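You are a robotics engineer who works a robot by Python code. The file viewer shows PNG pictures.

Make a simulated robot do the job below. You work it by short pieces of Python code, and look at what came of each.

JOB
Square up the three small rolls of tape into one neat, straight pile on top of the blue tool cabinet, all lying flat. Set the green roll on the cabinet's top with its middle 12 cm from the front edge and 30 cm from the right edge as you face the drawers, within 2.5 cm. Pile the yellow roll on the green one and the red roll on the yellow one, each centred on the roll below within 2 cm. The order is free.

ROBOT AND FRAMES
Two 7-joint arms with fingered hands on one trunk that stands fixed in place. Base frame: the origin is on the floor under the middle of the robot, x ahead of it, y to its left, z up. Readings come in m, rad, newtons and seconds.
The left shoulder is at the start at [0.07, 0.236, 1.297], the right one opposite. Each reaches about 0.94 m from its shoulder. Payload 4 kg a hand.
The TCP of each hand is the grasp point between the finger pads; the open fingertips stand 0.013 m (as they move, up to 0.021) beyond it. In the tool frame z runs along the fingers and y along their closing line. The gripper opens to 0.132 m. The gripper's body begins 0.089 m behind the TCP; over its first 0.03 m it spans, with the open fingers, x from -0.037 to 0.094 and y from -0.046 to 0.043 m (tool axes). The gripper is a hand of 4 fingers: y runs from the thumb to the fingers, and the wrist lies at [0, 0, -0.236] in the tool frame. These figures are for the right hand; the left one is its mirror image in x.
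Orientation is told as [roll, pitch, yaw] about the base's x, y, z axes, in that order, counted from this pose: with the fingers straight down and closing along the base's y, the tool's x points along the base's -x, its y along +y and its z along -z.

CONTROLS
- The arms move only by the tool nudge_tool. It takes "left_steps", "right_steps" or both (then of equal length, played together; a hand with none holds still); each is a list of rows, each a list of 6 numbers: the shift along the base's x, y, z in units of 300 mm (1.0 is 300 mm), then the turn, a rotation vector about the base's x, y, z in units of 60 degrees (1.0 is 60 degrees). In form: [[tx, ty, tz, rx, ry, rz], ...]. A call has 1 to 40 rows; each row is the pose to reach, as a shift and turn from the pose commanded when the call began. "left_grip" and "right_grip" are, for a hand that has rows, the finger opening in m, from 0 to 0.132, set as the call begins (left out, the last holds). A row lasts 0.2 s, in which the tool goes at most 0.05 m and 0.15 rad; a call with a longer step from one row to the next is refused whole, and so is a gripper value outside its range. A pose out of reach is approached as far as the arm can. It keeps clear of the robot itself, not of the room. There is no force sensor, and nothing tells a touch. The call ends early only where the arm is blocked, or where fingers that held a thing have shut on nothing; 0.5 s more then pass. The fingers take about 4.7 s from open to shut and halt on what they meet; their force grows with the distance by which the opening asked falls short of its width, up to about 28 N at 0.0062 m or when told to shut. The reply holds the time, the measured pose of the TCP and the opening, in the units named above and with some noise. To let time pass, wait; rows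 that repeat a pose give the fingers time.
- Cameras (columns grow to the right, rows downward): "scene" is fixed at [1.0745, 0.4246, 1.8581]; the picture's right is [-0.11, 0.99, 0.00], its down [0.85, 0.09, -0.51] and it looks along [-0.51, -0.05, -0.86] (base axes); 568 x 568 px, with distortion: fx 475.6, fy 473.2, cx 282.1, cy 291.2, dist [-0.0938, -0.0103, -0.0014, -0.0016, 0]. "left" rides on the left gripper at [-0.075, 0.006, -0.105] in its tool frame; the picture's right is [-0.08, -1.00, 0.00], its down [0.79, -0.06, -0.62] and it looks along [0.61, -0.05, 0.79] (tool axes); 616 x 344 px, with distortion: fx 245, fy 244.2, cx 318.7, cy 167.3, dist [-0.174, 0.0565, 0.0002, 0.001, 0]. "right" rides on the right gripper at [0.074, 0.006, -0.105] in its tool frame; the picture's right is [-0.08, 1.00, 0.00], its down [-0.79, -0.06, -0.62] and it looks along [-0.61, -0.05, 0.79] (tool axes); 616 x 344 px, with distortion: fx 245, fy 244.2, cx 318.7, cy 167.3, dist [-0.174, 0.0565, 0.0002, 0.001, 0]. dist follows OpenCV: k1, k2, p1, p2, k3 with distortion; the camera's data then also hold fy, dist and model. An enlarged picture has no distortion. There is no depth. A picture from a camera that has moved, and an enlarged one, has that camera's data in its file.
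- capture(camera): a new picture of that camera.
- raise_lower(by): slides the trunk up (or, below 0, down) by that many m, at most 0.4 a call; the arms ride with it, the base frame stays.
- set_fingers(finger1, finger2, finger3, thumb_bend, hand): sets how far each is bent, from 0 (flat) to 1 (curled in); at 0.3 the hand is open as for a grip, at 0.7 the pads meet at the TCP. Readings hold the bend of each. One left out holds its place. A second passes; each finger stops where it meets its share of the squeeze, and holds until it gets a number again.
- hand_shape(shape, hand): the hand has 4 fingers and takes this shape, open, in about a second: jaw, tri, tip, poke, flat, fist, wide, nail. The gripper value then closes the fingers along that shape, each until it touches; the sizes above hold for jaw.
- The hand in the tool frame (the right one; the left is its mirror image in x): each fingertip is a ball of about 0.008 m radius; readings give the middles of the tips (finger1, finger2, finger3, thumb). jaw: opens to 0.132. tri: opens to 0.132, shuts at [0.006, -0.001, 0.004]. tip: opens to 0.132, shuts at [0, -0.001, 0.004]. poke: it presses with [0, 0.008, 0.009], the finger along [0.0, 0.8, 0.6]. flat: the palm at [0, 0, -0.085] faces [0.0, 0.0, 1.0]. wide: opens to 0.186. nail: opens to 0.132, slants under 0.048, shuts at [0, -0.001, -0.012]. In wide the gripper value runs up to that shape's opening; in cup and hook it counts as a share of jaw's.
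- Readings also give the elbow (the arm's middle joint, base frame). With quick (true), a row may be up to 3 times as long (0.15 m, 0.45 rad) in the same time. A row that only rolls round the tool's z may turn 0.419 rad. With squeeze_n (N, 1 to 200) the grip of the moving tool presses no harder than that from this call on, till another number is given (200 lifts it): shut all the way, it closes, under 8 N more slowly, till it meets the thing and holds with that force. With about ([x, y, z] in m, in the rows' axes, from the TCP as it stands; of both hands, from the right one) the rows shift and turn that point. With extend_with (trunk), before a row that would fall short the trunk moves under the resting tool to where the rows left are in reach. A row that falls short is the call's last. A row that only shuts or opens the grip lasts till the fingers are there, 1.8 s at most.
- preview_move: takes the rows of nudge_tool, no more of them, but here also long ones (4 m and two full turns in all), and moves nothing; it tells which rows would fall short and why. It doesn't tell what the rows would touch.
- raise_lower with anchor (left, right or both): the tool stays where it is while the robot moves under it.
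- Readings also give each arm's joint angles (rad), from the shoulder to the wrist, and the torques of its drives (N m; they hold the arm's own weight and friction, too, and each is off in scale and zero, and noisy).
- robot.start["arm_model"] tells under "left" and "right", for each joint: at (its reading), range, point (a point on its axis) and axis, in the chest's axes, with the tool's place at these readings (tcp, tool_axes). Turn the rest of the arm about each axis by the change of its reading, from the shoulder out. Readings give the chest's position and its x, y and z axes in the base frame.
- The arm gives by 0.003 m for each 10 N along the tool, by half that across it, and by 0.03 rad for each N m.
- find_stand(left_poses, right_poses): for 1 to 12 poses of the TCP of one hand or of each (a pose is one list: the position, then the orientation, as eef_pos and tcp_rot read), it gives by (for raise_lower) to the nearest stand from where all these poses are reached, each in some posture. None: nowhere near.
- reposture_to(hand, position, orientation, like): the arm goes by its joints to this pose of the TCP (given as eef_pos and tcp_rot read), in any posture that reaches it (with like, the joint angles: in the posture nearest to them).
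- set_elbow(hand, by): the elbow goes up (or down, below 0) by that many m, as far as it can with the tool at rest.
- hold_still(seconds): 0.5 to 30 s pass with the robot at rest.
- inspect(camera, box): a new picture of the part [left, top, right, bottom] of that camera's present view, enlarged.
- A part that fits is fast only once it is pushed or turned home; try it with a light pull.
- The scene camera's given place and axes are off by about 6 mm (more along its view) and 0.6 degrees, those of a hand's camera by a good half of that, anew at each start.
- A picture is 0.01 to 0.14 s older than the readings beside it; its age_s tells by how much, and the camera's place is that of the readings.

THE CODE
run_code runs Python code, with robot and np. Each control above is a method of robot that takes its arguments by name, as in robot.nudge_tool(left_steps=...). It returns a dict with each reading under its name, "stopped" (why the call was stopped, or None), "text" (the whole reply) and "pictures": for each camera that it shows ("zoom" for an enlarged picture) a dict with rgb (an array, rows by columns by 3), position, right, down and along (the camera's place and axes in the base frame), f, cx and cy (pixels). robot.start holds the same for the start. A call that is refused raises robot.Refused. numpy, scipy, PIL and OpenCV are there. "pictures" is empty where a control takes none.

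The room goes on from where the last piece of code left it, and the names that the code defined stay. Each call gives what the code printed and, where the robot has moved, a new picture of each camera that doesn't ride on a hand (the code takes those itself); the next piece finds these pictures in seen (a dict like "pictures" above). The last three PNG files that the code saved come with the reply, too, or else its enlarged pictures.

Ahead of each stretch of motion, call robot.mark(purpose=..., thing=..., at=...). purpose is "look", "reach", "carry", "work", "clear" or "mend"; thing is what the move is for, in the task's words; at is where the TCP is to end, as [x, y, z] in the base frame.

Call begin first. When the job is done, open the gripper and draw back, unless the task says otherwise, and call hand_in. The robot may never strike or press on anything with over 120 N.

Request:
begin()

```text
The code runs in /workdir/runs/start0.
clock: 0.0
left_eef_pos: [0.2674, 0.3118, 1.2468]
left_tcp_rot: [-0.001, 0.0, 0.002]
left_opening: 0.1316
left_shape: jaw
left_bend: [0.3, 0.3, 0.3, 0.3]
left_fingertips: [[-0.0225, 0.074, 0.0047], [-0.0002, 0.0736, 0.0055], [0.0233, 0.0742, 0.0051], [0.0001, -0.0761, 0.0047]]
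left_joint angles: [0.422, 2.412, 0.307, 2.492, -1.164, 1.051, -2.035]
left_joint torques: [2.53, 6.71, 3.69, -6.25, 0.07, -0.14, 0.07]
left_elbow: [-0.0135, 0.46, 1.5495]
right_eef_pos: [0.4846, 0.033, 1.209]
right_tcp_rot: [0.001, 0.0, 0.001]
right_opening: 0.1318
right_shape: jaw
right_bend: [0.3, 0.3, 0.3, 0.3]
right_fingertips: [[0.0231, 0.0749, 0.0043], [-0.0001, 0.0743, 0.0047], [-0.0226, 0.0731, 0.0045], [-0.0005, -0.0749, 0.0037]]
right_joint angles: [2.248, 0.068, -1.778, 1.517, -1.461, 0.682, 1.414]
right_joint torques: [15.88, 5.51, 5.65, -6.16, -0.02, 0.22, -0.32]
right_elbow: [0.3476, -0.2278, 1.5128]
trunk travel left (down, up): [-0.776, 0.164]
chest position: [0.0031, 0.0025, 1.2973]
chest axes: [[1.0, 0.0004, -0.0023], [-0.0004, 1.0, -0.0014], [0.0023, 0.0014, 1.0]]
at 0 s; pictures: scene
```

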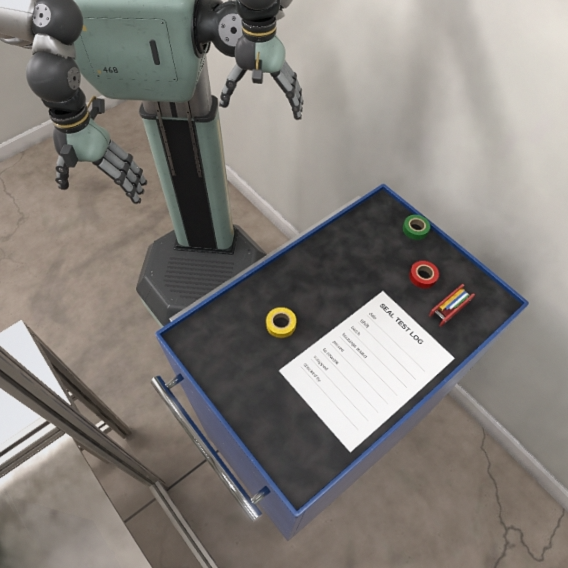

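```python
import cv2, json
from PIL import Image
print(robot.start.keys())
print(robot.start['text'])
print(robot.start['arm_model'])
p=robot.start['pictures']['scene']
print({k:(v if k!='rgb' else v.shape) for k,v in p.items()})
def save(rgb,name,s=1):
    im=Image.fromarray(np.asarray(rgb).astype(np.uint8))
    if s!=1: im=im.resize((int(im.width*s),int(im.height*s)),Image.LANCZOS)
    im.save(name)
S0=robot.capture(camera='scene')['pictures']['scene']
L0=robot.capture(camera='left')['pictures']['left']
R0=robot.capture(camera='right')['pictures']['right']
save(S0['rgb'],'s0.png',2);save(L0['rgb'],'l0.png',2);save(R0['rgb'],'r0.png',2)
print({k:(v if k!='rgb' else v.shape) for k,v in L0.items()})
```

```text
dict_keys(['stopped', 'text', 'clock', 'left_eef_pos', 'left_tcp_rot', 'left_opening', 'left_shape', 'left_bend', 'left_fingertips', 'left_joint angles', 'left_joint torques', 'left_elbow', 'right_eef_pos', 'right_tcp_rot', 'right_opening', 'right_shape', 'right_bend', 'right_fingertips', 'right_joint angles', 'right_joint torques', 'right_elbow', 'trunk travel left (down, up)', 'chest position', 'chest axes', 'pictures', 'arm_model'])
clock: 0.0
left_eef_pos: [0.2674, 0.3118, 1.2468]
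left_tcp_rot: [-0.001, 0.0, 0.002]
left_opening: 0.1316
left_shape: jaw
left_bend: [0.3, 0.3, 0.3, 0.3]
left_fingertips: [[-0.0225, 0.074, 0.0047], [-0.0002, 0.0736, 0.0055], [0.0233, 0.0742, 0.0051], [0.0001, -0.0761, 0.0047]]
left_joint angles: [0.422, 2.412, 0.307, 2.492, -1.164, 1.051, -2.035]
left_joint torques: [2.53, 6.71, 3.69, -6.25, 0.07, -0.14, 0.07]
left_elbow: [-0.0135, 0.46, 1.5495]
right_eef_pos: [0.4846, 0.033, 1.209]
right_tcp_rot: [0.001, 0.0, 0.001]
right_opening: 0.1318
right_shape: jaw
right_bend: [0.3, 0.3, 0.3, 0.3]
right_fingertips: [[0.0231, 0.0749, 0.0043], [-0.0001, 0.0743, 0.0047], [-0.0226, 0.0731, 0.0045], [-0.0005, -0.0749, 0.0037]]
right_joint angles: [2.248, 0.068, -1.778, 1.517, -1.461, 0.682, 1.414]
right_joint torques: [15.88, 5.51, 5.65, -6.16, -0.02, 0.22, -0.32]
right_elbow: [0.3476, -0.2278, 1.5128]
trunk travel left (down, up): [-0.776, 0.164]
chest position: [0.0031, 0.0025, 1.2973]
chest axes: [[1.0, 0.0004, -0.0023], [-0.0004, 1.0, -0.0014], [0.0023, 0.0014, 1.0]]
{'left': {'at': [0.42202, 2.41222, 0.30735, 2.49233, -1.16431, 1.05051, -2.03436], 'range': [[-1.15192, 2.96706], [-0.40143, 2.56563], [-2.56563, 2.56563], [0.03491, 2.51327], [-1.46608, 1.46608], [-2.00713, 2.00713], [-3.00197, 3.00197]], 'point': [[0.0671, 0.1605, 0.0006], [0.0671, 0.2337, 0.0008], [0.0351, 0.3031, 0.0717], [-0.0149, 0.4578, 0.2552], [0.2005, 0.2779, 0.2282], [0.2616, 0.3085, 0.1895], [0.2618, 0.3085, 0.1345]], 'axis': [[0.0, -1.0, -0.0014], [0.9114, -0.0006, 0.4116], [0.3069, -0.6654, -0.6805], [0.5372, 0.7113, -0.4533], [-0.4402, -0.222, -0.87], [-0.4484, 0.8938, -0.0012], [-0.0047, -0.001, 1.0]], 'slides': [False, False, False, False, False, False, False], 'tcp': [0.2627, 0.3087, -0.0468], 'tool_axes': [[-1.0, -0.0014, -0.0047], [-0.0014, 1.0, 0.001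], [0.0047, 0.001, -1.0]]}, 'right': {'at': [2.24868, 0.06877, -1.77849, 1.51669, -1.46014, 0.68155, 1.41441], 'range': [[-1.15192, 2.96706], [-0.40143, 2.56563], [-2.56563, 2.56563], [0.03491, 2.51327], [-1.46608, 1.46608], [-2.00713, 2.00713], [-3.00197, 3.00197]], 'point': [[0.0671, -0.164, 0.0002], [0.0671, -0.2373, 0.0001], [0.1479, -0.2445, 0.0655], [0.3422, -0.2308, 0.2143], [0.4289, 0.0374, 0.211], [0.478, 0.0299, 0.1503], [0.4782, 0.03, 0.0953]], 'axis': [[0.0, -1.0, -0.0014], [0.6289, 0.0011, -0.7775], [0.7757, -0.0696, 0.6273], [-0.6043, 0.2047, 0.77], [0.7647, -0.1223, 0.6327], [0.1556, 0.9878, 0.0029], [0.0038, 0.0023, -1.0]], 'slides': [False, False, False, False, False, False, False], 'tcp': [0.4789, 0.0304, -0.0861], 'tool_axes': [[-1.0, -0.0002, -0.0038], [-0.0002, 1.0, 0.0023], [0.0038, 0.0023, -1.0]]}}
{'position': array([1.0745, 0.4246, 1.8581]), 'right': array([-0.1052,  0.9944,  0.    ]), 'down': array([ 0.8526,  0.0902, -0.5147]), 'along': array([-0.5119, -0.0542, -0.8574]), 'f': 475.6, 'cx': 282.1, 'cy': 291.2, 'fy': 473.2, 'dist': array([-0.0938, -0.0103, -0.0014, -0.0016,  0.    ]), 'model': 'radial', 'age_s': 0.109, 'rgb': (568, 568, 3)}
{'position': array([0.3422, 0.3186, 1.352 ]), 'right': array([ 0.0789, -0.9969,  0.0019]), 'down': array([-0.7844, -0.0608,  0.6173]), 'along': array([-0.6153, -0.0501, -0.7867]), 'f': 245.0, 'cx': 318.7, 'cy': 167.3, 'fy': 244.2, 'dist': array([-0.174 ,  0.0565,  0.0002,  0.001 ,  0.    ]), 'model': 'radial', 'age_s': 0.119, 'rgb': (344, 616, 3)}
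at 0 s; pictures: s0.png, l0.png, r0.png
```

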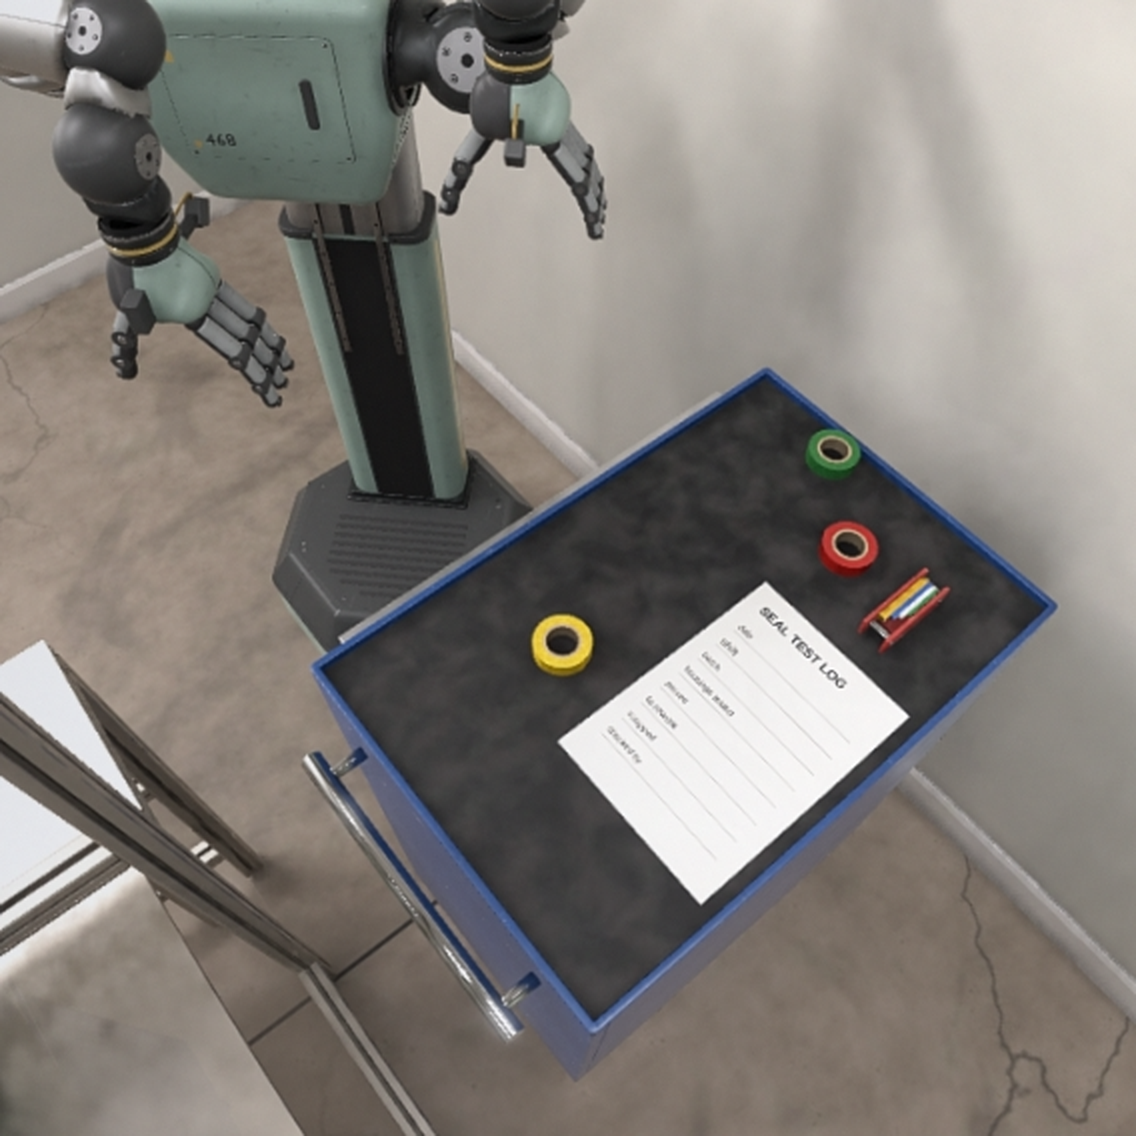

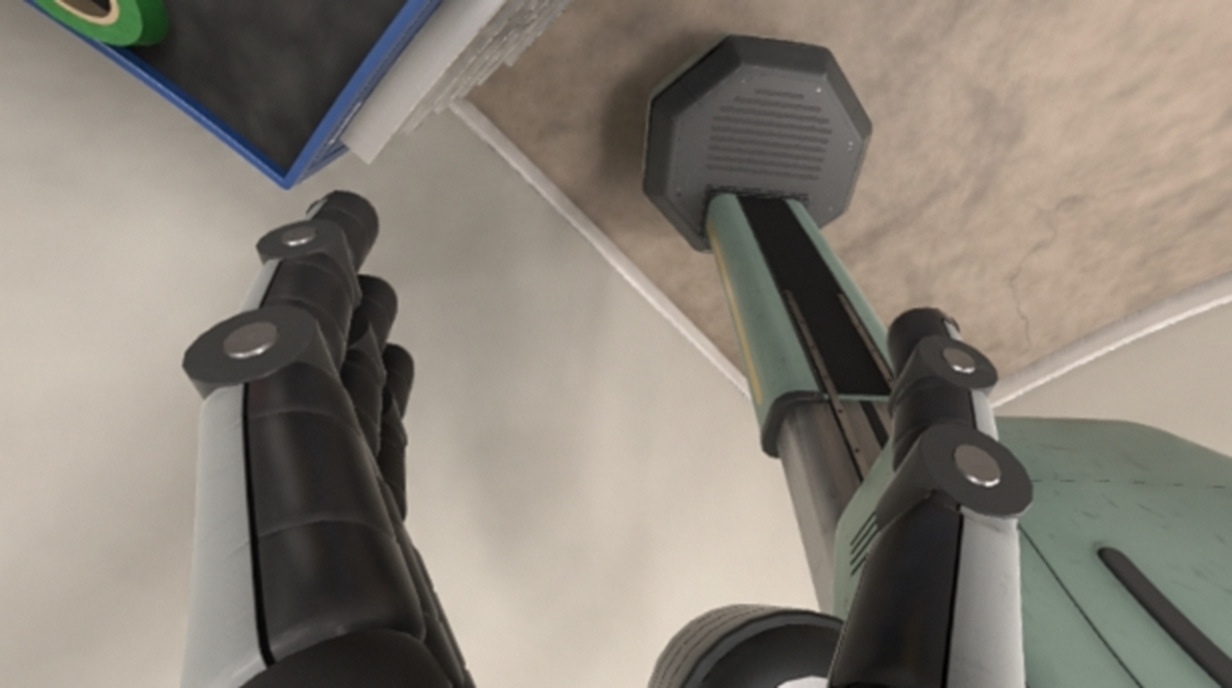

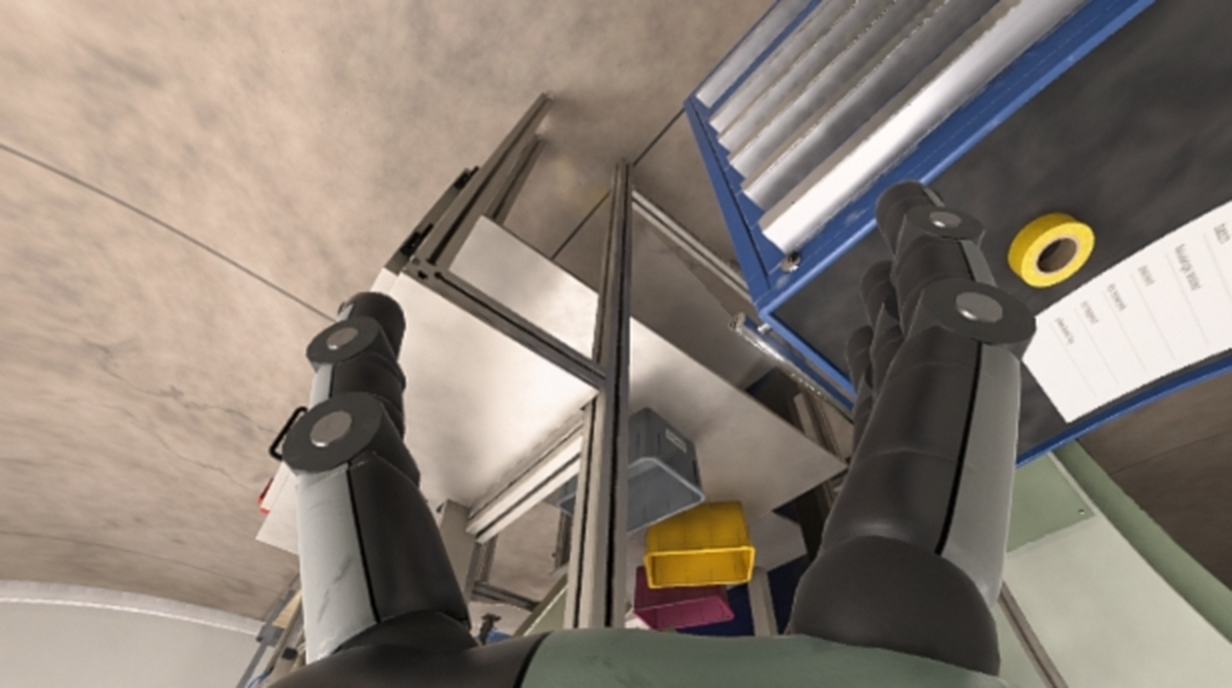

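```python
def insp(cam,box):
    r=robot.inspect(camera=cam,box=list(map(int,box)))
    return r['pictures']['zoom']
Z={}
Z['g']=insp('scene',[360,170,460,270])
Z['r']=insp('scene',[395,245,495,345])
Z['y']=insp('scene',[235,275,335,375])
for k in 'gry':
    save(Z[k]['rgb'],f'z{k}.png')
    print({kk:(v if kk!='rgb' else v.shape) for kk,v in Z[k].items()})
```

```text
{'position': array([1.0745, 0.4246, 1.8581]), 'right': array([-0.1052,  0.9944,  0.    ]), 'down': array([ 0.8526,  0.0902, -0.5147]), 'along': array([-0.5119, -0.0542, -0.8574]), 'f': 2605.8, 'cx': -428.6, 'cy': 683.0, 'age_s': 0.109, 'rgb': (568, 568, 3)}
{'position': array([1.0745, 0.4246, 1.8581]), 'right': array([-0.1052,  0.9944,  0.    ]), 'down': array([ 0.8526,  0.0902, -0.5147]), 'along': array([-0.5119, -0.0542, -0.8574]), 'f': 2585.4, 'cx': -618.0, 'cy': 261.6, 'age_s': 0.109, 'rgb': (568, 568, 3)}
{'position': array([1.0745, 0.4246, 1.8581]), 'right': array([-0.1052,  0.9944,  0.    ]), 'down': array([ 0.8526,  0.0902, -0.5147]), 'along': array([-0.5119, -0.0542, -0.8574]), 'f': 2676.2, 'cx': 267.3, 'cy': 91.5, 'age_s': 0.109, 'rgb': (568, 568, 3)}
at 0 s; pictures: zg.png, zr.png, zy.png
```

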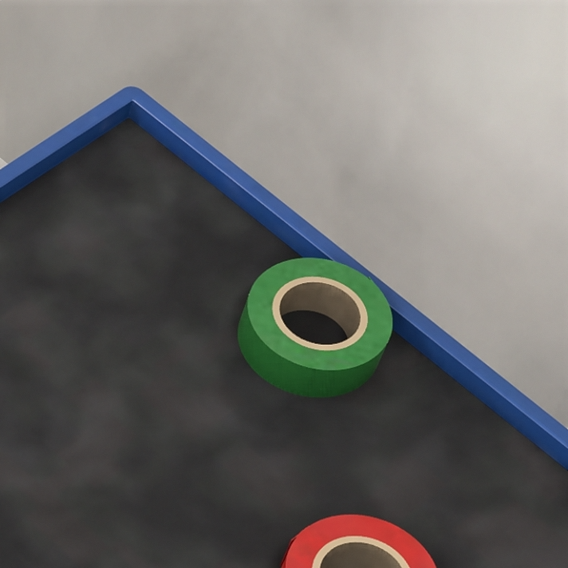

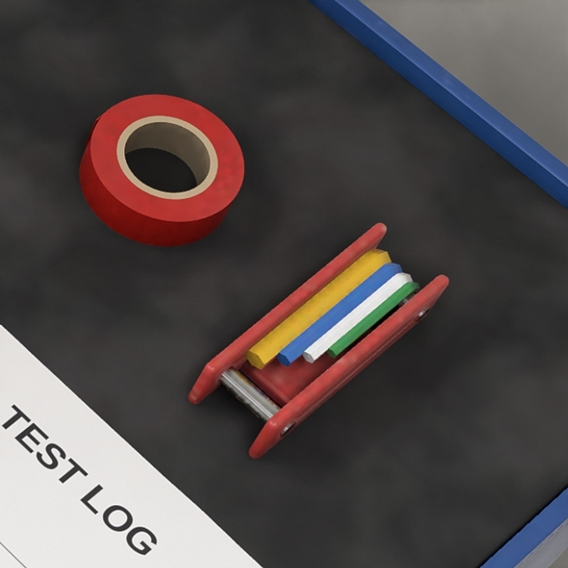

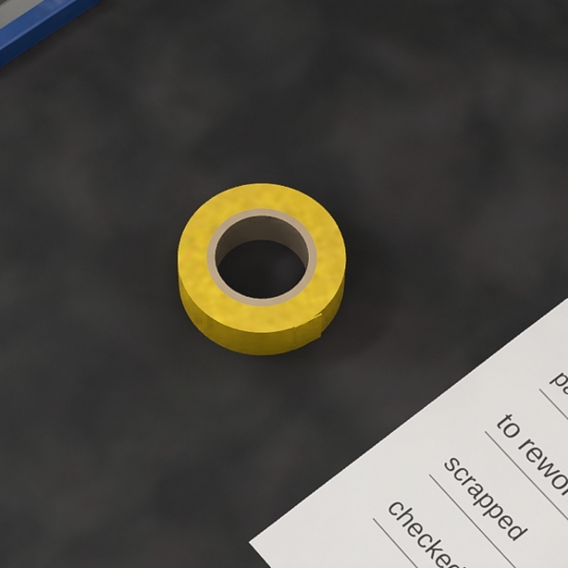

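```python
Z['fr']=insp('scene',[130,290,230,390])
Z['br']=insp('scene',[250,450,350,550])
Z['bl']=insp('scene',[450,255,550,355])
for k in ['fr','br','bl']:
    save(Z[k]['rgb'],f'z{k}.png')
```

```text
at 0 s; pictures: zfr.png, zbr.png, zbl.png
```

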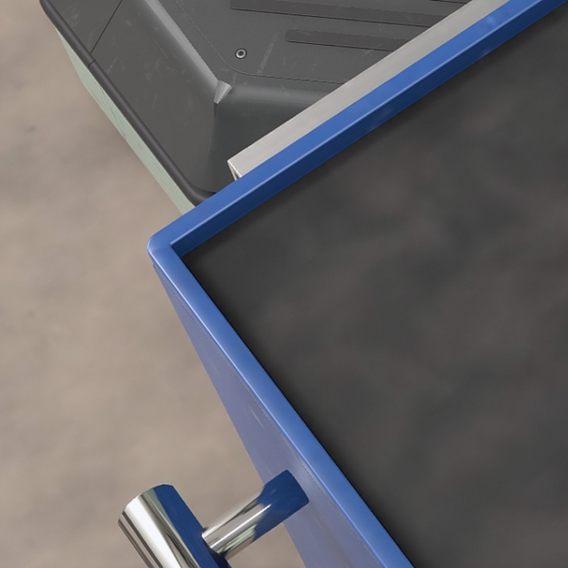

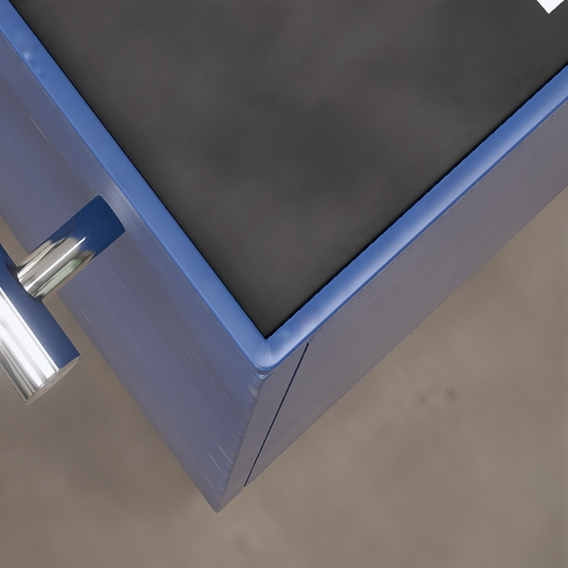

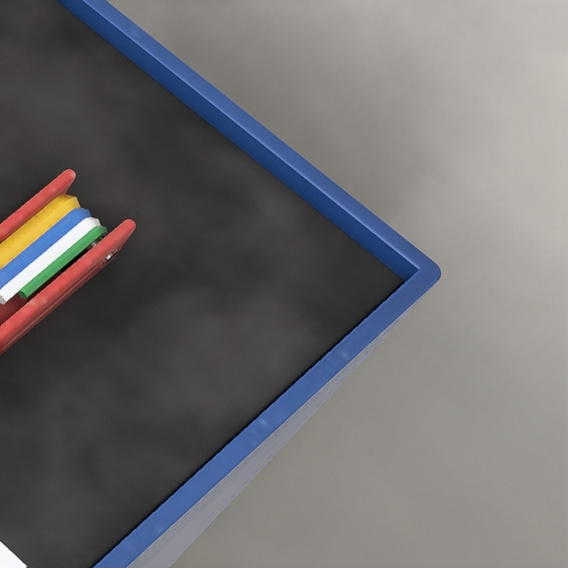

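```python
Z['Lc']=insp('left',[0,0,220,123])
Z['Ry']=insp('right',[450,80,616,220])
Z['Rc']=insp('right',[330,110,460,210])
for k in ['Lc','Ry','Rc']:
    save(Z[k]['rgb'],f'z{k}.png')
    print({kk:(v if kk!='rgb' else v.shape) for kk,v in Z[k].items()})
```

```text
{'position': array([0.3422, 0.3186, 1.352 ]), 'right': array([ 0.0789, -0.9969,  0.0019]), 'down': array([-0.7844, -0.0608,  0.6173]), 'along': array([-0.6153, -0.0501, -0.7867]), 'f': 572.2, 'cx': 847.5, 'cy': 454.0, 'age_s': 0.119, 'rgb': (346, 616, 3)}
{'position': array([0.4096, 0.0396, 1.3122]), 'right': array([ 0.0769,  0.997 , -0.0011]), 'down': array([ 0.7842, -0.0599,  0.6175]), 'along': array([ 0.6156, -0.0483, -0.7865]), 'f': 530.1, 'cx': -174.7, 'cy': 216.5, 'age_s': 0.12, 'rgb': (346, 616, 3)}
{'position': array([0.4096, 0.0396, 1.3122]), 'right': array([ 0.0769,  0.997 , -0.0011]), 'down': array([ 0.7842, -0.0599,  0.6175]), 'along': array([ 0.6156, -0.0483, -0.7865]), 'f': 793.0, 'cx': 45.1, 'cy': 198.9, 'age_s': 0.12, 'rgb': (346, 616, 3)}
at 0 s; pictures: zLc.png, zRy.png, zRc.png
```

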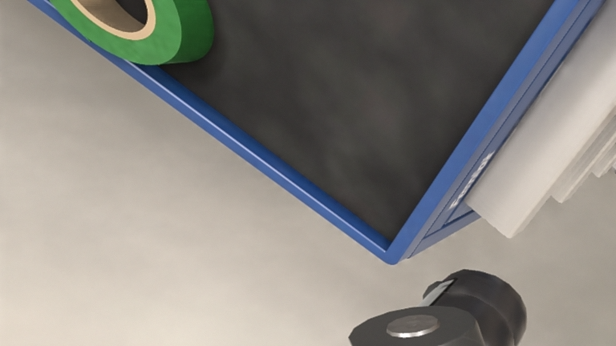

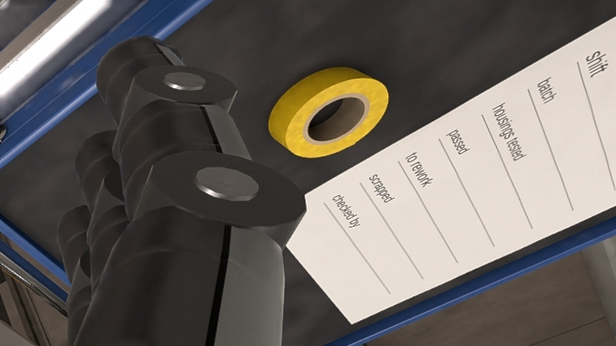

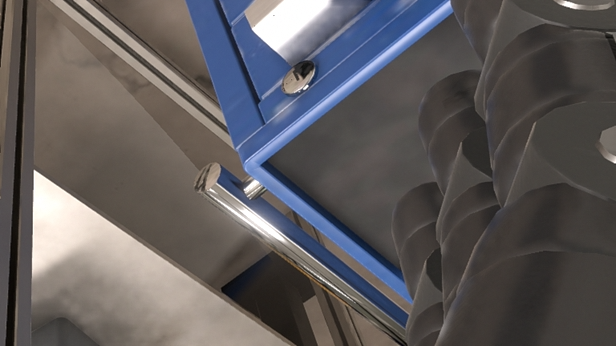

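```python
def ray(P,u,v):
    f=P['f'];fy=P.get('fy',f)
    if P.get('dist') is not None:
        K=np.array([[f,0,P['cx']],[0,fy,P['cy']],[0,0,1]])
        x,y=cv2.undistortPointsIter(np.array([[[u,v]]],float),K,np.array(P['dist'],float),None,None,(3,100,1e-9))[0,0]
    else: x,y=(u-P['cx'])/f,(v-P['cy'])/fy
    d=np.array(P['along'])+x*np.array(P['right'])+y*np.array(P['down'])
    return np.array(P['position'],float),d/np.linalg.norm(d)
def proj(P,X):
    X=np.atleast_2d(X)-P['position']
    c=np.stack([X@P['right'],X@P['down'],X@P['along']],1)
    f=P['f'];fy=P.get('fy',f)
    K=np.array([[f,0,P['cx']],[0,fy,P['cy']],[0,0,1]])
    d=np.array(P['dist'],float) if P.get('dist') is not None else np.zeros(5)
    return cv2.projectPoints(c,np.zeros(3),np.zeros(3),K,d)[0][:,0]
def onz(P,u,v,z):
    o,d=ray(P,u,v);return o+d*(z-o[2])/d[2]
def tri(*obs):
    A=np.zeros((3,3));b=np.zeros(3);rs=[ray(*o) for o in obs]
    for o,d in rs:
        M=np.eye(3)-np.outer(d,d);A+=M;b+=M@o
    X=np.linalg.solve(A,b)
    return X,[round(float(np.linalg.norm(np.cross(X-o,d))),4) for o,d in rs]
np.set_printoptions(precision=4,suppress=True)
print('FL inner',tri((Z['g'],132,99),(Z['Lc'],388,250)))
print('FR inner',tri((Z['fr'],170,244),(Z['Rc'],258,168)))
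print('yellow top',tri((Z['y'],262,257),(Z['Ry'],337,118.5)))
print('paper corner',tri((Z['br'],549,13),(Z['Ry'],352,324)))
print('paper text line',tri((Z['y'],373,518),(Z['Ry'],323,203)),tri((Z['y'],429,474),(Z['Ry'],360,182)),tri((Z['y'],485,431),(Z['Ry'],398,161)))
```

```text
FL inner (array([0.2009, 0.5968, 0.976 ]), [0.0094, 0.0094])
FR inner (array([0.6699, 0.1293, 0.9674]), [0.0053, 0.0053])
yellow top (array([0.615 , 0.3782, 0.9767]), [0.0056, 0.0056])
paper corner (array([0.8684, 0.5345, 0.9563]), [0.0046, 0.0046])
paper text line (array([0.7065, 0.4275, 0.9575]), [0.0047, 0.0047]) (array([0.687 , 0.4463, 0.9574]), [0.0051, 0.0051]) (array([0.6682, 0.4651, 0.9576]), [0.0048, 0.0048])
at 0 s; pictures: none, as the robot has not moved
```

```python
zr=0.969
C={'FL':onz(Z['g'],132,99,zr),'FR':onz(Z['fr'],170,244,zr),'BR':onz(Z['br'],266,339,zr),'BL':onz(Z['bl'],419,271,zr)}
print(C)
for a,b in [('FL','FR'),('FR','BR'),('BR','BL'),('BL','FL')]:
    d=C[b]-C[a];print(a,b,np.linalg.norm(d),np.degrees(np.arctan2(d[1],d[0])))
pp=[onz(S0,*q,0.957) for q in [(382.5,290.5),(454.5,358),(350.5,452),(278.5,371)]]
print([np.linalg.norm(pp[i]-pp[i-1]) for i in range(4)])
print('g',onz(Z['g'],320,313,0.977),'r',onz(Z['r'],167,157,0.977),'y',onz(Z['y'],262,257,0.977))
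print('dy',np.linalg.norm(onz(Z['y'],178,257,0.977)-onz(Z['y'],346,257,0.977)))
Z['hl']=insp('scene',[210,35,315,140]);Z['hr']=insp('scene',[45,110,155,220]);Z['pp']=insp('scene',[270,275,465,470])
from scipy.spatial.transform import Rotation as Rot
R0m=np.diag([-1.,1,-1])
def toolR(rpy): return Rot.from_euler('xyz',rpy).as_matrix()@R0m
st=robot.start
for k,h in [('hl','left'),('hr','right')]:
    T=np.array(st[h+'_fingertips'])@toolR(st[h+'_tcp_rot']).T+st[h+'_eef_pos']
    im=np.ascontiguousarray(Z[k]['rgb']).astype(np.uint8).copy()
    for X,q in zip(T,proj(Z[k],T)):
        rr=0.008*Z[k]['f']/((X-Z[k]['position'])@Z[k]['along'])
        cv2.circle(im,tuple(int(round(a)) for a in q),int(rr),(255,0,0),1)
    print(proj(Z[k],T))
    save(im,f'z{k}.png',1.6)
save(Z['pp']['rgb'],'zpp.png')
```

```text
{'FL': array([0.2051, 0.5918, 0.969 ]), 'FR': array([0.6728, 0.1249, 0.969 ]), 'BR': array([0.9861, 0.4416, 0.969 ]), 'BL': array([0.5177, 0.9061, 0.969 ])}
FL FR 0.6608403605115288 -44.94397600190629
FR BR 0.4454082803913464 45.31080878138214
BR BL 0.6596248478019523 135.2400646787153
BL FL 0.44328574327493764 -134.8455199148704
[np.float64(0.2986714714654745), np.float64(0.21151812753238217), np.float64(0.29684314696555963), np.float64(0.21066904333636183)]
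g [0.3295 0.6702 0.977 ] r [0.4654 0.6817 0.977 ] y [0.6197 0.3745 0.977 ]
dy 0.062198492090891594
[[498.9675 425.229 ]
 [502.3623 389.4632]
 [508.552  350.2095]
 [124.5309 361.3575]]
[[540.9839 360.1208]
 [524.7828 404.6293]
 [506.6783 447.7309]
 [148.1319 374.1174]]
at 0 s; pictures: zhl.png, zhr.png, zpp.png
```

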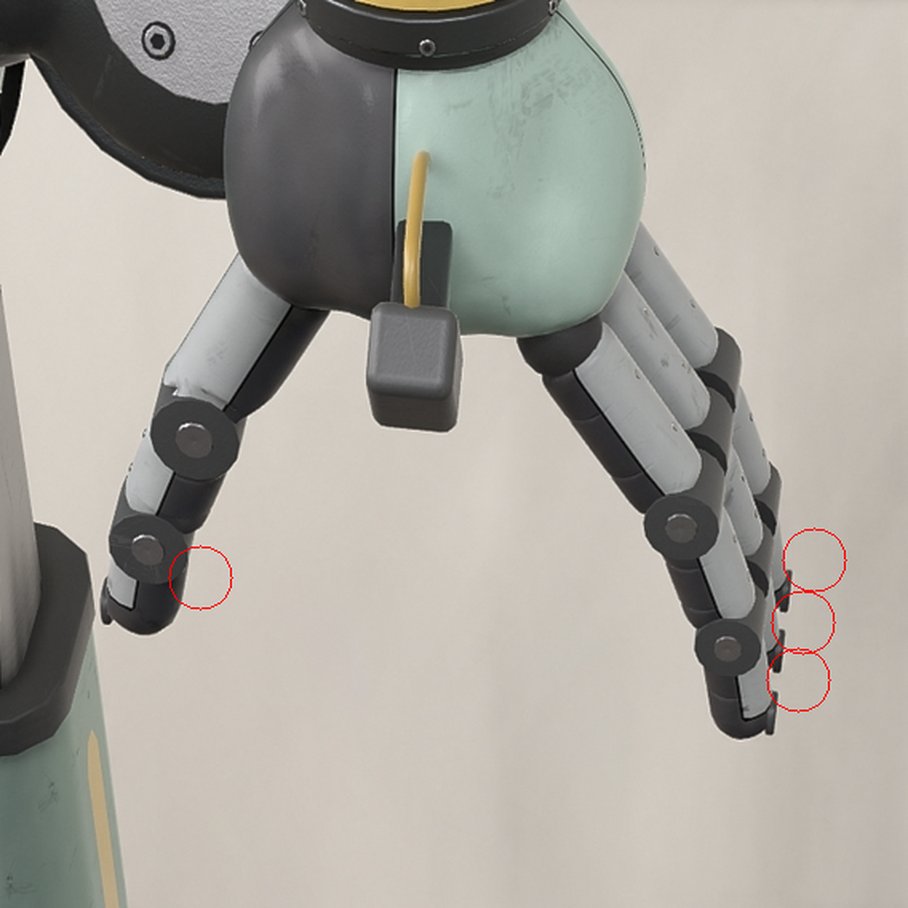

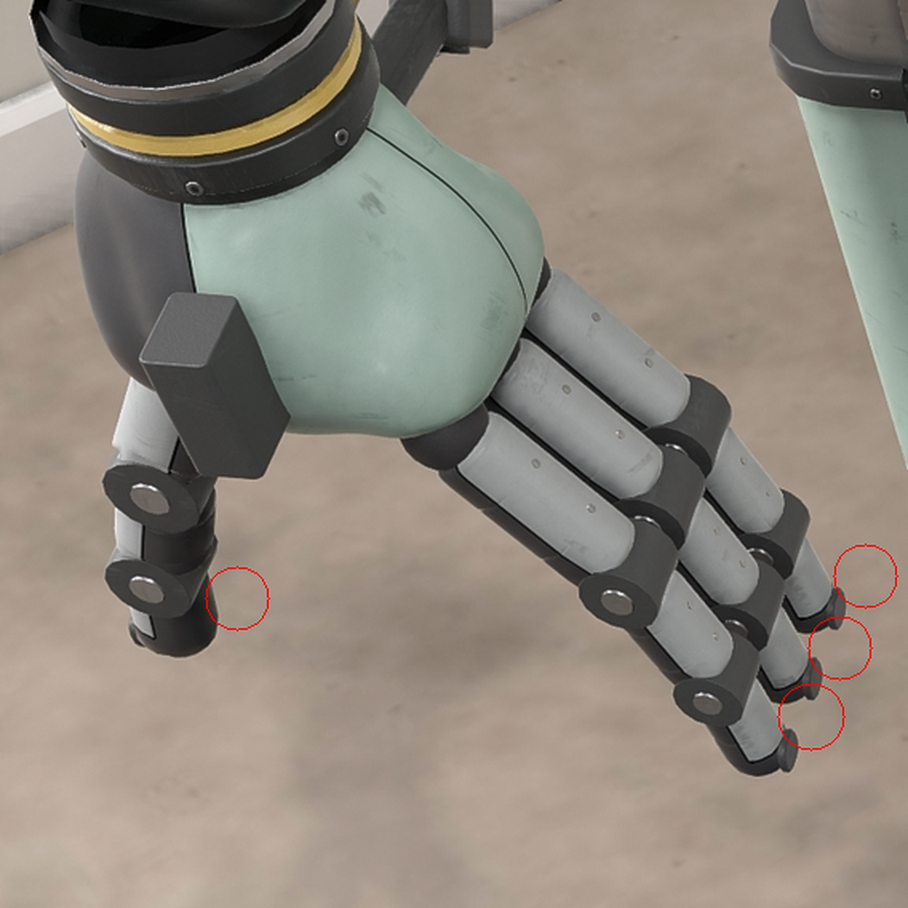

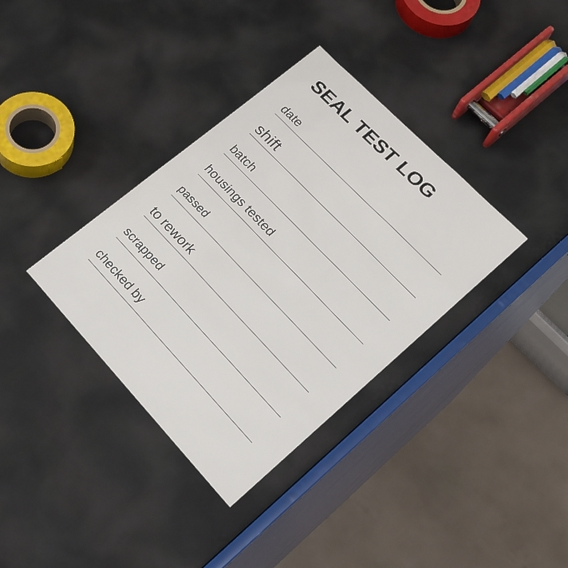

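```python
from scipy.optimize import least_squares
def corr(P,c):
    A=np.stack([P['right'],P['down'],P['along']],1)
    U,_,Vt=np.linalg.svd(A);A=U@Vt
    B=A@Rot.from_rotvec(c[3:]).as_matrix()
    Q=dict(P);Q['position']=np.array(P['position'])+A@c[:3];Q['right'],Q['down'],Q['along']=B.T
    return Q
def tips(r,h): return np.array(r[h+'_fingertips'])@toolR(r[h+'_tcp_rot']).T+r[h+'_eef_pos']
TL=tips(st,'left');TR=tips(st,'right')
def s16(u,v): return ((u+.5)/1.6-.5,(v+.5)/1.6-.5)
known=[('scene',Z['hl'],s16(148,602),TL[3],4),('scene',Z['hl'],s16(740,707),TL[0],4),
('scene',Z['hr'],s16(183,625),TR[3],4),('scene',Z['hr'],s16(759,744),TR[2],4),('scene',Z['hr'],s16(787,672),TR[1],5),('scene',Z['hr'],s16(814,602),TR[0],5)]
obs=[('scene',Z['g'],(132,99),'FL',2),('scene',Z['fr'],(170,244),'FR',2),('scene',Z['br'],(266,339),'BR',2),('scene',Z['bl'],(419,271),'BL',2),
('left',Z['Lc'],(388,250),'FL',2),('right',Z['Rc'],(258,168),'FR',4),
('scene',Z['y'],(262,257),'Y',1.5),('right',Z['Ry'],(337,118.5),'Y',2),
('scene',Z['g'],(320,313),'G',1.5),('scene',Z['r'],(167,157),'R',1.5),
('scene',Z['br'],(549,13),'P2',1.5),('right',Z['Ry'],(352,324),'P2',1.5),
('scene',Z['y'],(249,542),'P3',1.5),('scene',Z['pp'],(319.5,45.5),'P0',1),('scene',Z['pp'],(527.5,238.5),'P1',1),
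('scene',Z['y'],(373,518),'a0',1.5),('right',Z['Ry'],(323,203),'a0',1.5),
('scene',Z['y'],(485,431),'a1',1.5),('right',Z['Ry'],(398,161),'a1',1.5),
('scene',Z['pp'],(252,442),'a2',1),('right',Z['Ry'],(391,294),'a2',1.5),
('scene',Z['pp'],(390,321),'a3',1),('right',Z['Ry'],(573,210),'a3',1.5),
('scene',Z['pp'],(224,153),'a4',1),('right',Z['Ry'],(528,89),'a4',1.5),
]
def unpack(x):
    cams={'scene':x[0:6],'left':x[6:12],'right':x[12:18]}
    fx,fy,th,W,D,zt,hr,ht=x[18:26]
    u=np.array([np.cos(th),np.sin(th),0]);v=np.array([np.sin(th),-np.cos(th),0])  # u: to the left, v: to the back
    FR=np.array([fx,fy,zt+hr])
    pts={'FR':FR,'FL':FR+W*u,'BR':FR+D*v,'BL':FR+W*u+D*v}
    for i,k in enumerate('GYR'): pts[k]=np.array([x[26+2*i],x[27+2*i],zt+ht])
    px,py,pth,ps=x[32:36]
    a=np.array([np.cos(pth),np.sin(pth),0])*ps;b=np.array([np.sin(pth),-np.cos(pth),0])*ps
    P3=np.array([px,py,zt+0.0005]);pts.update(P3=P3,P0=P3+.297*a,P1=P3+.297*a+.21*b,P2=P3+.21*b)
    for i in range(5): pts[f'a{i}']=np.array([x[36+2*i],x[37+2*i],zt+0.0005])
    return cams,pts,u,v
def res(x):
    cams,pts,u,v=unpack(x);r=[]
    for c,P,uv,X,s in known: r+=list((proj(corr(P,cams[c]),X)[0]-uv)/s)
    for c,P,uv,k,s in obs: r+=list((proj(corr(P,cams[c]),pts[k])[0]-uv)/s)
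    r+=list(x[0:6]/np.array([.005,.005,.009,.01,.01,.01]))
    r+=list(x[6:12]/np.array([.003,.003,.004,.006,.006,.006]))+list(x[12:18]/np.array([.003,.003,.004,.006,.006,.006]))
    r+=[(x[24]-.012)/.003,(x[25]-.02)/.003,(x[35]-1)/.01]
    return np.array(r)
x0=np.r_[np.zeros(18),.67,.125,np.radians(135),.66,.445,.957,.012,.02,.33,.67,.62,.375,.465,.68,.7,.39,np.radians(135),1,np.tile([.7,.45],5)]
sol=least_squares(res,x0,x_scale=0.01);X=sol.x
cams,pts,U,V=unpack(X);print(cams,pts,X[18:26],X[32:36],sol.cost);print(np.round(sol.fun,1))
print(np.sqrt(np.diag(np.linalg.inv(sol.jac.T@sol.jac)))[18:32])
```

```text
{'scene': array([ 0.0033, -0.0026, -0.0011,  0.0032,  0.0095,  0.003 ]), 'left': array([ 0.0008, -0.0018, -0.0001,  0.0027,  0.0011,  0.0025]), 'right': array([ 0.0007, -0.0003, -0.0017,  0.0007,  0.0025,  0.0022])} {'FR': array([0.6645, 0.1363, 0.9698]), 'FL': array([0.1951, 0.6081, 0.9698]), 'BR': array([0.9808, 0.4509, 0.9698]), 'BL': array([0.5114, 0.9227, 0.9698]), 'G': array([0.3208, 0.6862, 0.9777]), 'Y': array([0.6123, 0.3865, 0.9777]), 'R': array([0.4581, 0.6966, 0.9777]), 'P3': array([0.7171, 0.3922, 0.9588]), 'P0': array([0.5062, 0.6037, 0.9588]), 'P1': array([0.6557, 0.7528, 0.9588]), 'P2': array([0.8666, 0.5414, 0.9588]), 'a0': array([0.7037, 0.4355, 0.9588]), 'a1': array([0.6657, 0.4737, 0.9588]), 'a2': array([0.823 , 0.5551, 0.9588]), 'a3': array([0.7288, 0.6505, 0.9588]), 'a4': array([0.6089, 0.5309, 0.9588])} [0.6645 0.1363 2.3536 0.6655 0.4461 0.9583 0.0115 0.0194] [0.7171 0.3922 2.355  1.0056] 3.2768973239962693
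[-0.4  0.4  0.6  0.  -0.1 -0.1  0.  -0.3  0.1  0.1  0.  -0.1 -0.1  0.
  0.1 -0.2 -0.2  0.3  0.  -0.3  0.1 -0.3  0.4 -0.2  0.2 -0.2 -0.5  0.4
 -0.   0.  -0.   0.   0.1 -0.1 -0.3  0.4  0.1 -0.1 -0.2  0.3  0.1 -0.1
 -0.2  0.1  0.3 -0.2 -0.1  0.   0.1 -0.   0.1 -0.1 -0.3  0.  -0.  -0.
  0.1  0.2 -0.2  0.4  0.1 -0.4  0.7 -0.5 -0.1  0.3  1.   0.3  0.3 -0.6
 -0.   0.4  0.2  0.4  0.2 -0.1 -0.4  0.1  0.4  0.4 -0.2 -0.2  0.6]
[0.0019 0.0016 0.0033 0.0034 0.0022 0.0034 0.002  0.0014 0.0032 0.0024
 0.002  0.0014 0.0028 0.0024]
at 0 s; pictures: none, as the robot has not moved
```

```python
cs=cams['scene'];zt=X[23]
def uv_(p): return np.array([(p-pts['FR'])@U,(p-pts['FR'])@V,p[2]])
Sc=corr(S0,cs)
for q in [(228,178),(290,232),(450,394),(567,510)]:
    p=onz(Sc,*q,0);print('wall foot',p,uv_(p))
Lc=corr(L0,cams['left'])
for q in [(232,50),(372,188)]:
    p=onz(Lc,*q,0);print('wall foot L',p,uv_(p))
print('elbow',uv_(np.array(st['left_elbow'])))
for k in 'GYR': print(k,uv_(pts[k]))
print('outer FR',uv_(onz(corr(Z['fr'],cs),145,242,zt+.010)),'outer BL',uv_(onz(corr(Z['bl'],cs),445,273,zt+.010)))
for k,a,b in [('g',(247,310),(393,317)),('y',(178,257),(346,257)),('r',(90,148),(245,167))]:
    print(k,np.linalg.norm(onz(corr(Z[k],cs),*a,zt+.0194)-onz(corr(Z[k],cs),*b,zt+.0194)))
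for q in [(382,226),(446,277),(193,400),(254,455)]: print('hexkeys',uv_(onz(corr(Z['r'],cs),*q,zt+.015)))
TGT=pts['FR']+.292*U+.112*V;print(TGT)
from scipy.interpolate import CubicSpline
def mkrows(P,Yw,p0,y0): return [[*((p-p0)/.3),0,0,(y-y0)/np.radians(60)] for p,y in zip(P,Yw)]
p0=np.array(st['left_eef_pos'])
way=[np.r_[pts['G'][:2],1.06],np.r_[pts['G'][:2],.975],np.r_[TGT[:2],1.03],np.r_[TGT[:2],.975],np.r_[pts['Y'][:2],.975],np.r_[pts['R'][:2],.975]]
r=robot.preview_move(left_steps=mkrows(way,np.radians([-45,-45,-26,-26,-26,-45]),p0,0));print(r)
```

```text
wall foot [-0.7296 -0.0289  0.    ] [ 0.8661 -1.1048  0.    ]
wall foot [-0.395   0.3352  0.    ] [ 0.8883 -0.6108  0.    ]
wall foot [0.3767 1.0671 0.    ] [0.8629 0.4525 0.    ]
wall foot [0.8136 1.5025 0.    ] [0.8634 1.0693 0.    ]
wall foot L [0.0507 0.7526 0.    ] [ 0.8698 -0.0005  0.    ]
wall foot L [-0.8759 -0.1874  0.    ] [ 0.8569 -1.3203  0.    ]
elbow [ 0.7077 -0.2523  1.5495]
G [0.6323 0.1442 0.9777]
Y [0.2142 0.1394 0.9777]
R [0.5428 0.2488 0.9777]
outer FR [-0.0068 -0.0073  0.9683] outer BL [0.6741 0.4536 0.9683]
g 0.06304629443430448
y 0.062420400940476184
r 0.06287892118236751
hexkeys [0.5885 0.3252 0.9733]
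hexkeys [0.5895 0.357  0.9733]
hexkeys [0.4682 0.3305 0.9733]
hexkeys [0.4683 0.3614 0.9733]
[0.538  0.4223 0.9698]
{'stopped': None, 'text': 'left hand would fall short: row 1, 2, 3 (row 1: joint 2, 7 at its end (1 is at the shoulder); short by 0.215 m and 0.401 rad; another posture of the arm reaches the last pose; with extend_with the robot looks for a place from which the rows are in reach)\nleft fingertips at the last pose, as now bent (base frame): [[0.526, 0.732, 0.971], [0.51, 0.748, 0.971], [0.494, 0.764, 0.971], [0.404, 0.642, 0.973]]', 'left hand would fall short': 'row 1, 2, 3 (row 1: joint 2, 7 at its end (1 is at the shoulder); short by 0.215 m and 0.401 rad; another posture of the arm reaches the last pose; with extend_with the robot looks for a place from which the rows are in reach)', 'left fingertips at the last pose, as now bent (base frame)': [[0.526, 0.732, 0.971], [0.51, 0.748, 0.971], [0.494, 0.764, 0.971], [0.404, 0.642, 0.973]], 'pictures': {}}
at 0 s; pictures: scene
```

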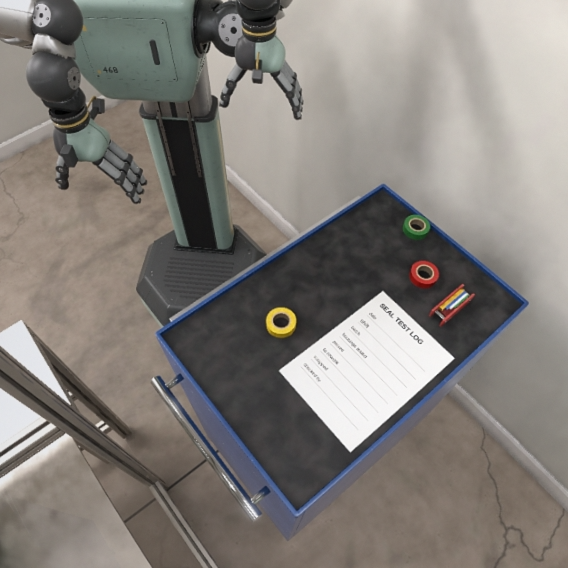

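```python
AM=st['arm_model']
def rodr(a,t):
    K=np.array([[0,-a[2],a[1]],[a[2],0,-a[0]],[-a[1],a[0],0]]);return np.eye(3)+np.sin(t)*K+(1-np.cos(t))*K@K
def fk(h,q,r=st,dz=0):
    m=AM[h];R=np.eye(3);t=np.zeros(3);Ps=[];As=[]
    for i in range(7):
        p=np.array(m['point'][i]);a=np.array(m['axis'][i]);a=a/np.linalg.norm(a)
        Ps.append(R@p+t);As.append(R@a)
        Ri=rodr(a,q[i]-m['at'][i]);t=t+R@(p-Ri@p);R=R@Ri
    Cx=np.array(r['chest axes']).T;c=np.array(r['chest position'])+[0,0,dz]
    return Cx@(R@m['tcp']+t)+c,Cx@R@np.array(m['tool_axes']).T,np.array(Ps)@Cx.T+c,np.array(As)@Cx.T
q0=np.array(st['left_joint angles']);print(fk('left',q0)[:3])
def ik(h,p,R,q,dz=0,n=80):
    rg=np.array(AM[h]['range']);q=q.copy()
    for _ in range(n):
        pp,RR,Ps,As=fk(h,q,dz=dz)
        e=np.r_[p-pp,.3*Rot.from_matrix(R@RR.T).as_rotvec()]
        if np.linalg.norm(e)<3e-4: return q,True
        J=np.r_[np.cross(As,pp-Ps).T,.3*As.T]
        dq=J.T@np.linalg.solve(J@J.T+1e-4*np.eye(6),e)
        dq*=min(1,.4/np.abs(dq).max());q=np.clip(q+dq,rg[:,0],rg[:,1])
    return q,False
rng=np.random.default_rng(0)
def sols(h,p,yaw,N=25,dz=0):
    rg=np.array(AM[h]['range']);o=[]
    for _ in range(N):
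        q,ok=ik(h,p,toolR([0,0,yaw]),rng.uniform(rg[:,0],rg[:,1]),dz,40)
        if ok:o.append((np.minimum(q-rg[:,0],rg[:,1]-q).min(),q,uv_(fk(h,q,dz=dz)[2][3])))
    return sorted(o,key=lambda a:-a[0])
for yw in [-45,135]:
    print('G',yw)
    for s in sols('left',np.r_[pts['G'][:2],.975],np.radians(yw),50)[:14]: print(round(s[0],2),np.round(s[1],2),np.round(s[2],2))
```

```text
(array([0.2656, 0.3111, 1.2495]), array([[-1.    , -0.0012,  0.002 ],
       [-0.0012,  1.    , -0.0012],
       [-0.002 , -0.0012, -1.    ]]), array([[ 0.0701,  0.163 ,  1.2975],
       [ 0.0701,  0.2362,  1.2976],
       [ 0.0383,  0.3057,  1.3685],
       [-0.0114,  0.4607,  1.5518],
       [ 0.2041,  0.2809,  1.5247],
       [ 0.2651,  0.3115,  1.4858],
       [ 0.2652,  0.3113,  1.4308]]))
G -45
0.55 [-0.02  2.01 -0.64  1.59 -0.9   0.43  2.38] [ 0.7  -0.1   1.43]
0.28 [ 0.28  1.85 -0.68  1.53 -1.19  0.28  2.24] [ 0.73 -0.11  1.38]
0.26 [-0.42  2.31 -0.78  1.66 -0.24  0.58  2.74] [ 0.61 -0.08  1.49]
0.2 [-0.48  2.35 -0.81  1.66 -0.12  0.59  2.8 ] [ 0.59 -0.08  1.49]
0.06 [ 0.8   1.73 -0.98  1.48 -1.4   0.13  2.15] [ 0.74 -0.11  1.33]
0.03 [ 0.95  1.72 -1.1   1.47 -1.44  0.1   2.14] [ 0.74 -0.11  1.32]
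0.0 [ 2.16  0.53  2.03  1.61  0.77  0.48 -3.  ] [ 0.46 -0.04  1.45]
0.0 [ 1.64  0.43  1.65  1.46  1.47  0.08 -2.68] [ 0.4  -0.01  1.32]
0.0 [ 1.64  0.43  1.65  1.46  1.47  0.08 -2.68] [ 0.4  -0.01  1.32]
0.0 [ 1.64  0.43  1.65  1.46  1.47  0.08 -2.68] [ 0.4  -0.01  1.32]
G 135
0.55 [-0.01  2.   -0.64  1.59 -0.92  0.42 -0.77] [ 0.7  -0.1   1.43]
0.47 [2.28 0.57 2.1  1.63 0.59 0.53 0.04] [ 0.48 -0.05  1.47]
0.45 [2.31 0.59 2.12 1.64 0.54 0.54 0.01] [ 0.49 -0.05  1.47]
0.41 [ 2.37  0.62  2.16  1.65  0.42  0.56 -0.05] [ 0.51 -0.05  1.48]
0.33 [-0.31  2.23 -0.73  1.65 -0.43  0.56 -0.51] [ 0.63 -0.09  1.48]
0.23 [1.83 0.45 1.8  1.52 1.24 0.25 0.37] [ 0.41 -0.02  1.37]
0.21 [ 2.72  0.83  2.36  1.66 -0.22  0.58 -0.4 ] [ 0.6  -0.08  1.49]
0.17 [-0.54  2.39 -0.84  1.66 -0.01  0.59 -0.28] [ 0.57 -0.07  1.49]
0.09 [ 0.7   1.75 -0.91  1.49 -1.38  0.15 -0.98] [ 0.74 -0.11  1.34]
0.07 [1.71 0.43 1.7  1.48 1.39 0.14 0.43] [ 0.4  -0.02  1.33]
0.01 [1.65 0.43 1.66 1.47 1.46 0.08 0.46] [ 0.4  -0.01  1.32]
0.0 [1.64 0.43 1.65 1.46 1.47 0.08 0.46] [ 0.4  -0.01  1.32]
0.0 [1.64 0.43 1.65 1.46 1.47 0.08 0.46] [ 0.4  -0.01  1.32]
0.0 [1.64 0.43 1.65 1.46 1.47 0.08 0.46] [ 0.4  -0.01  1.32]
at 0 s; pictures: none, as the robot has not moved
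```

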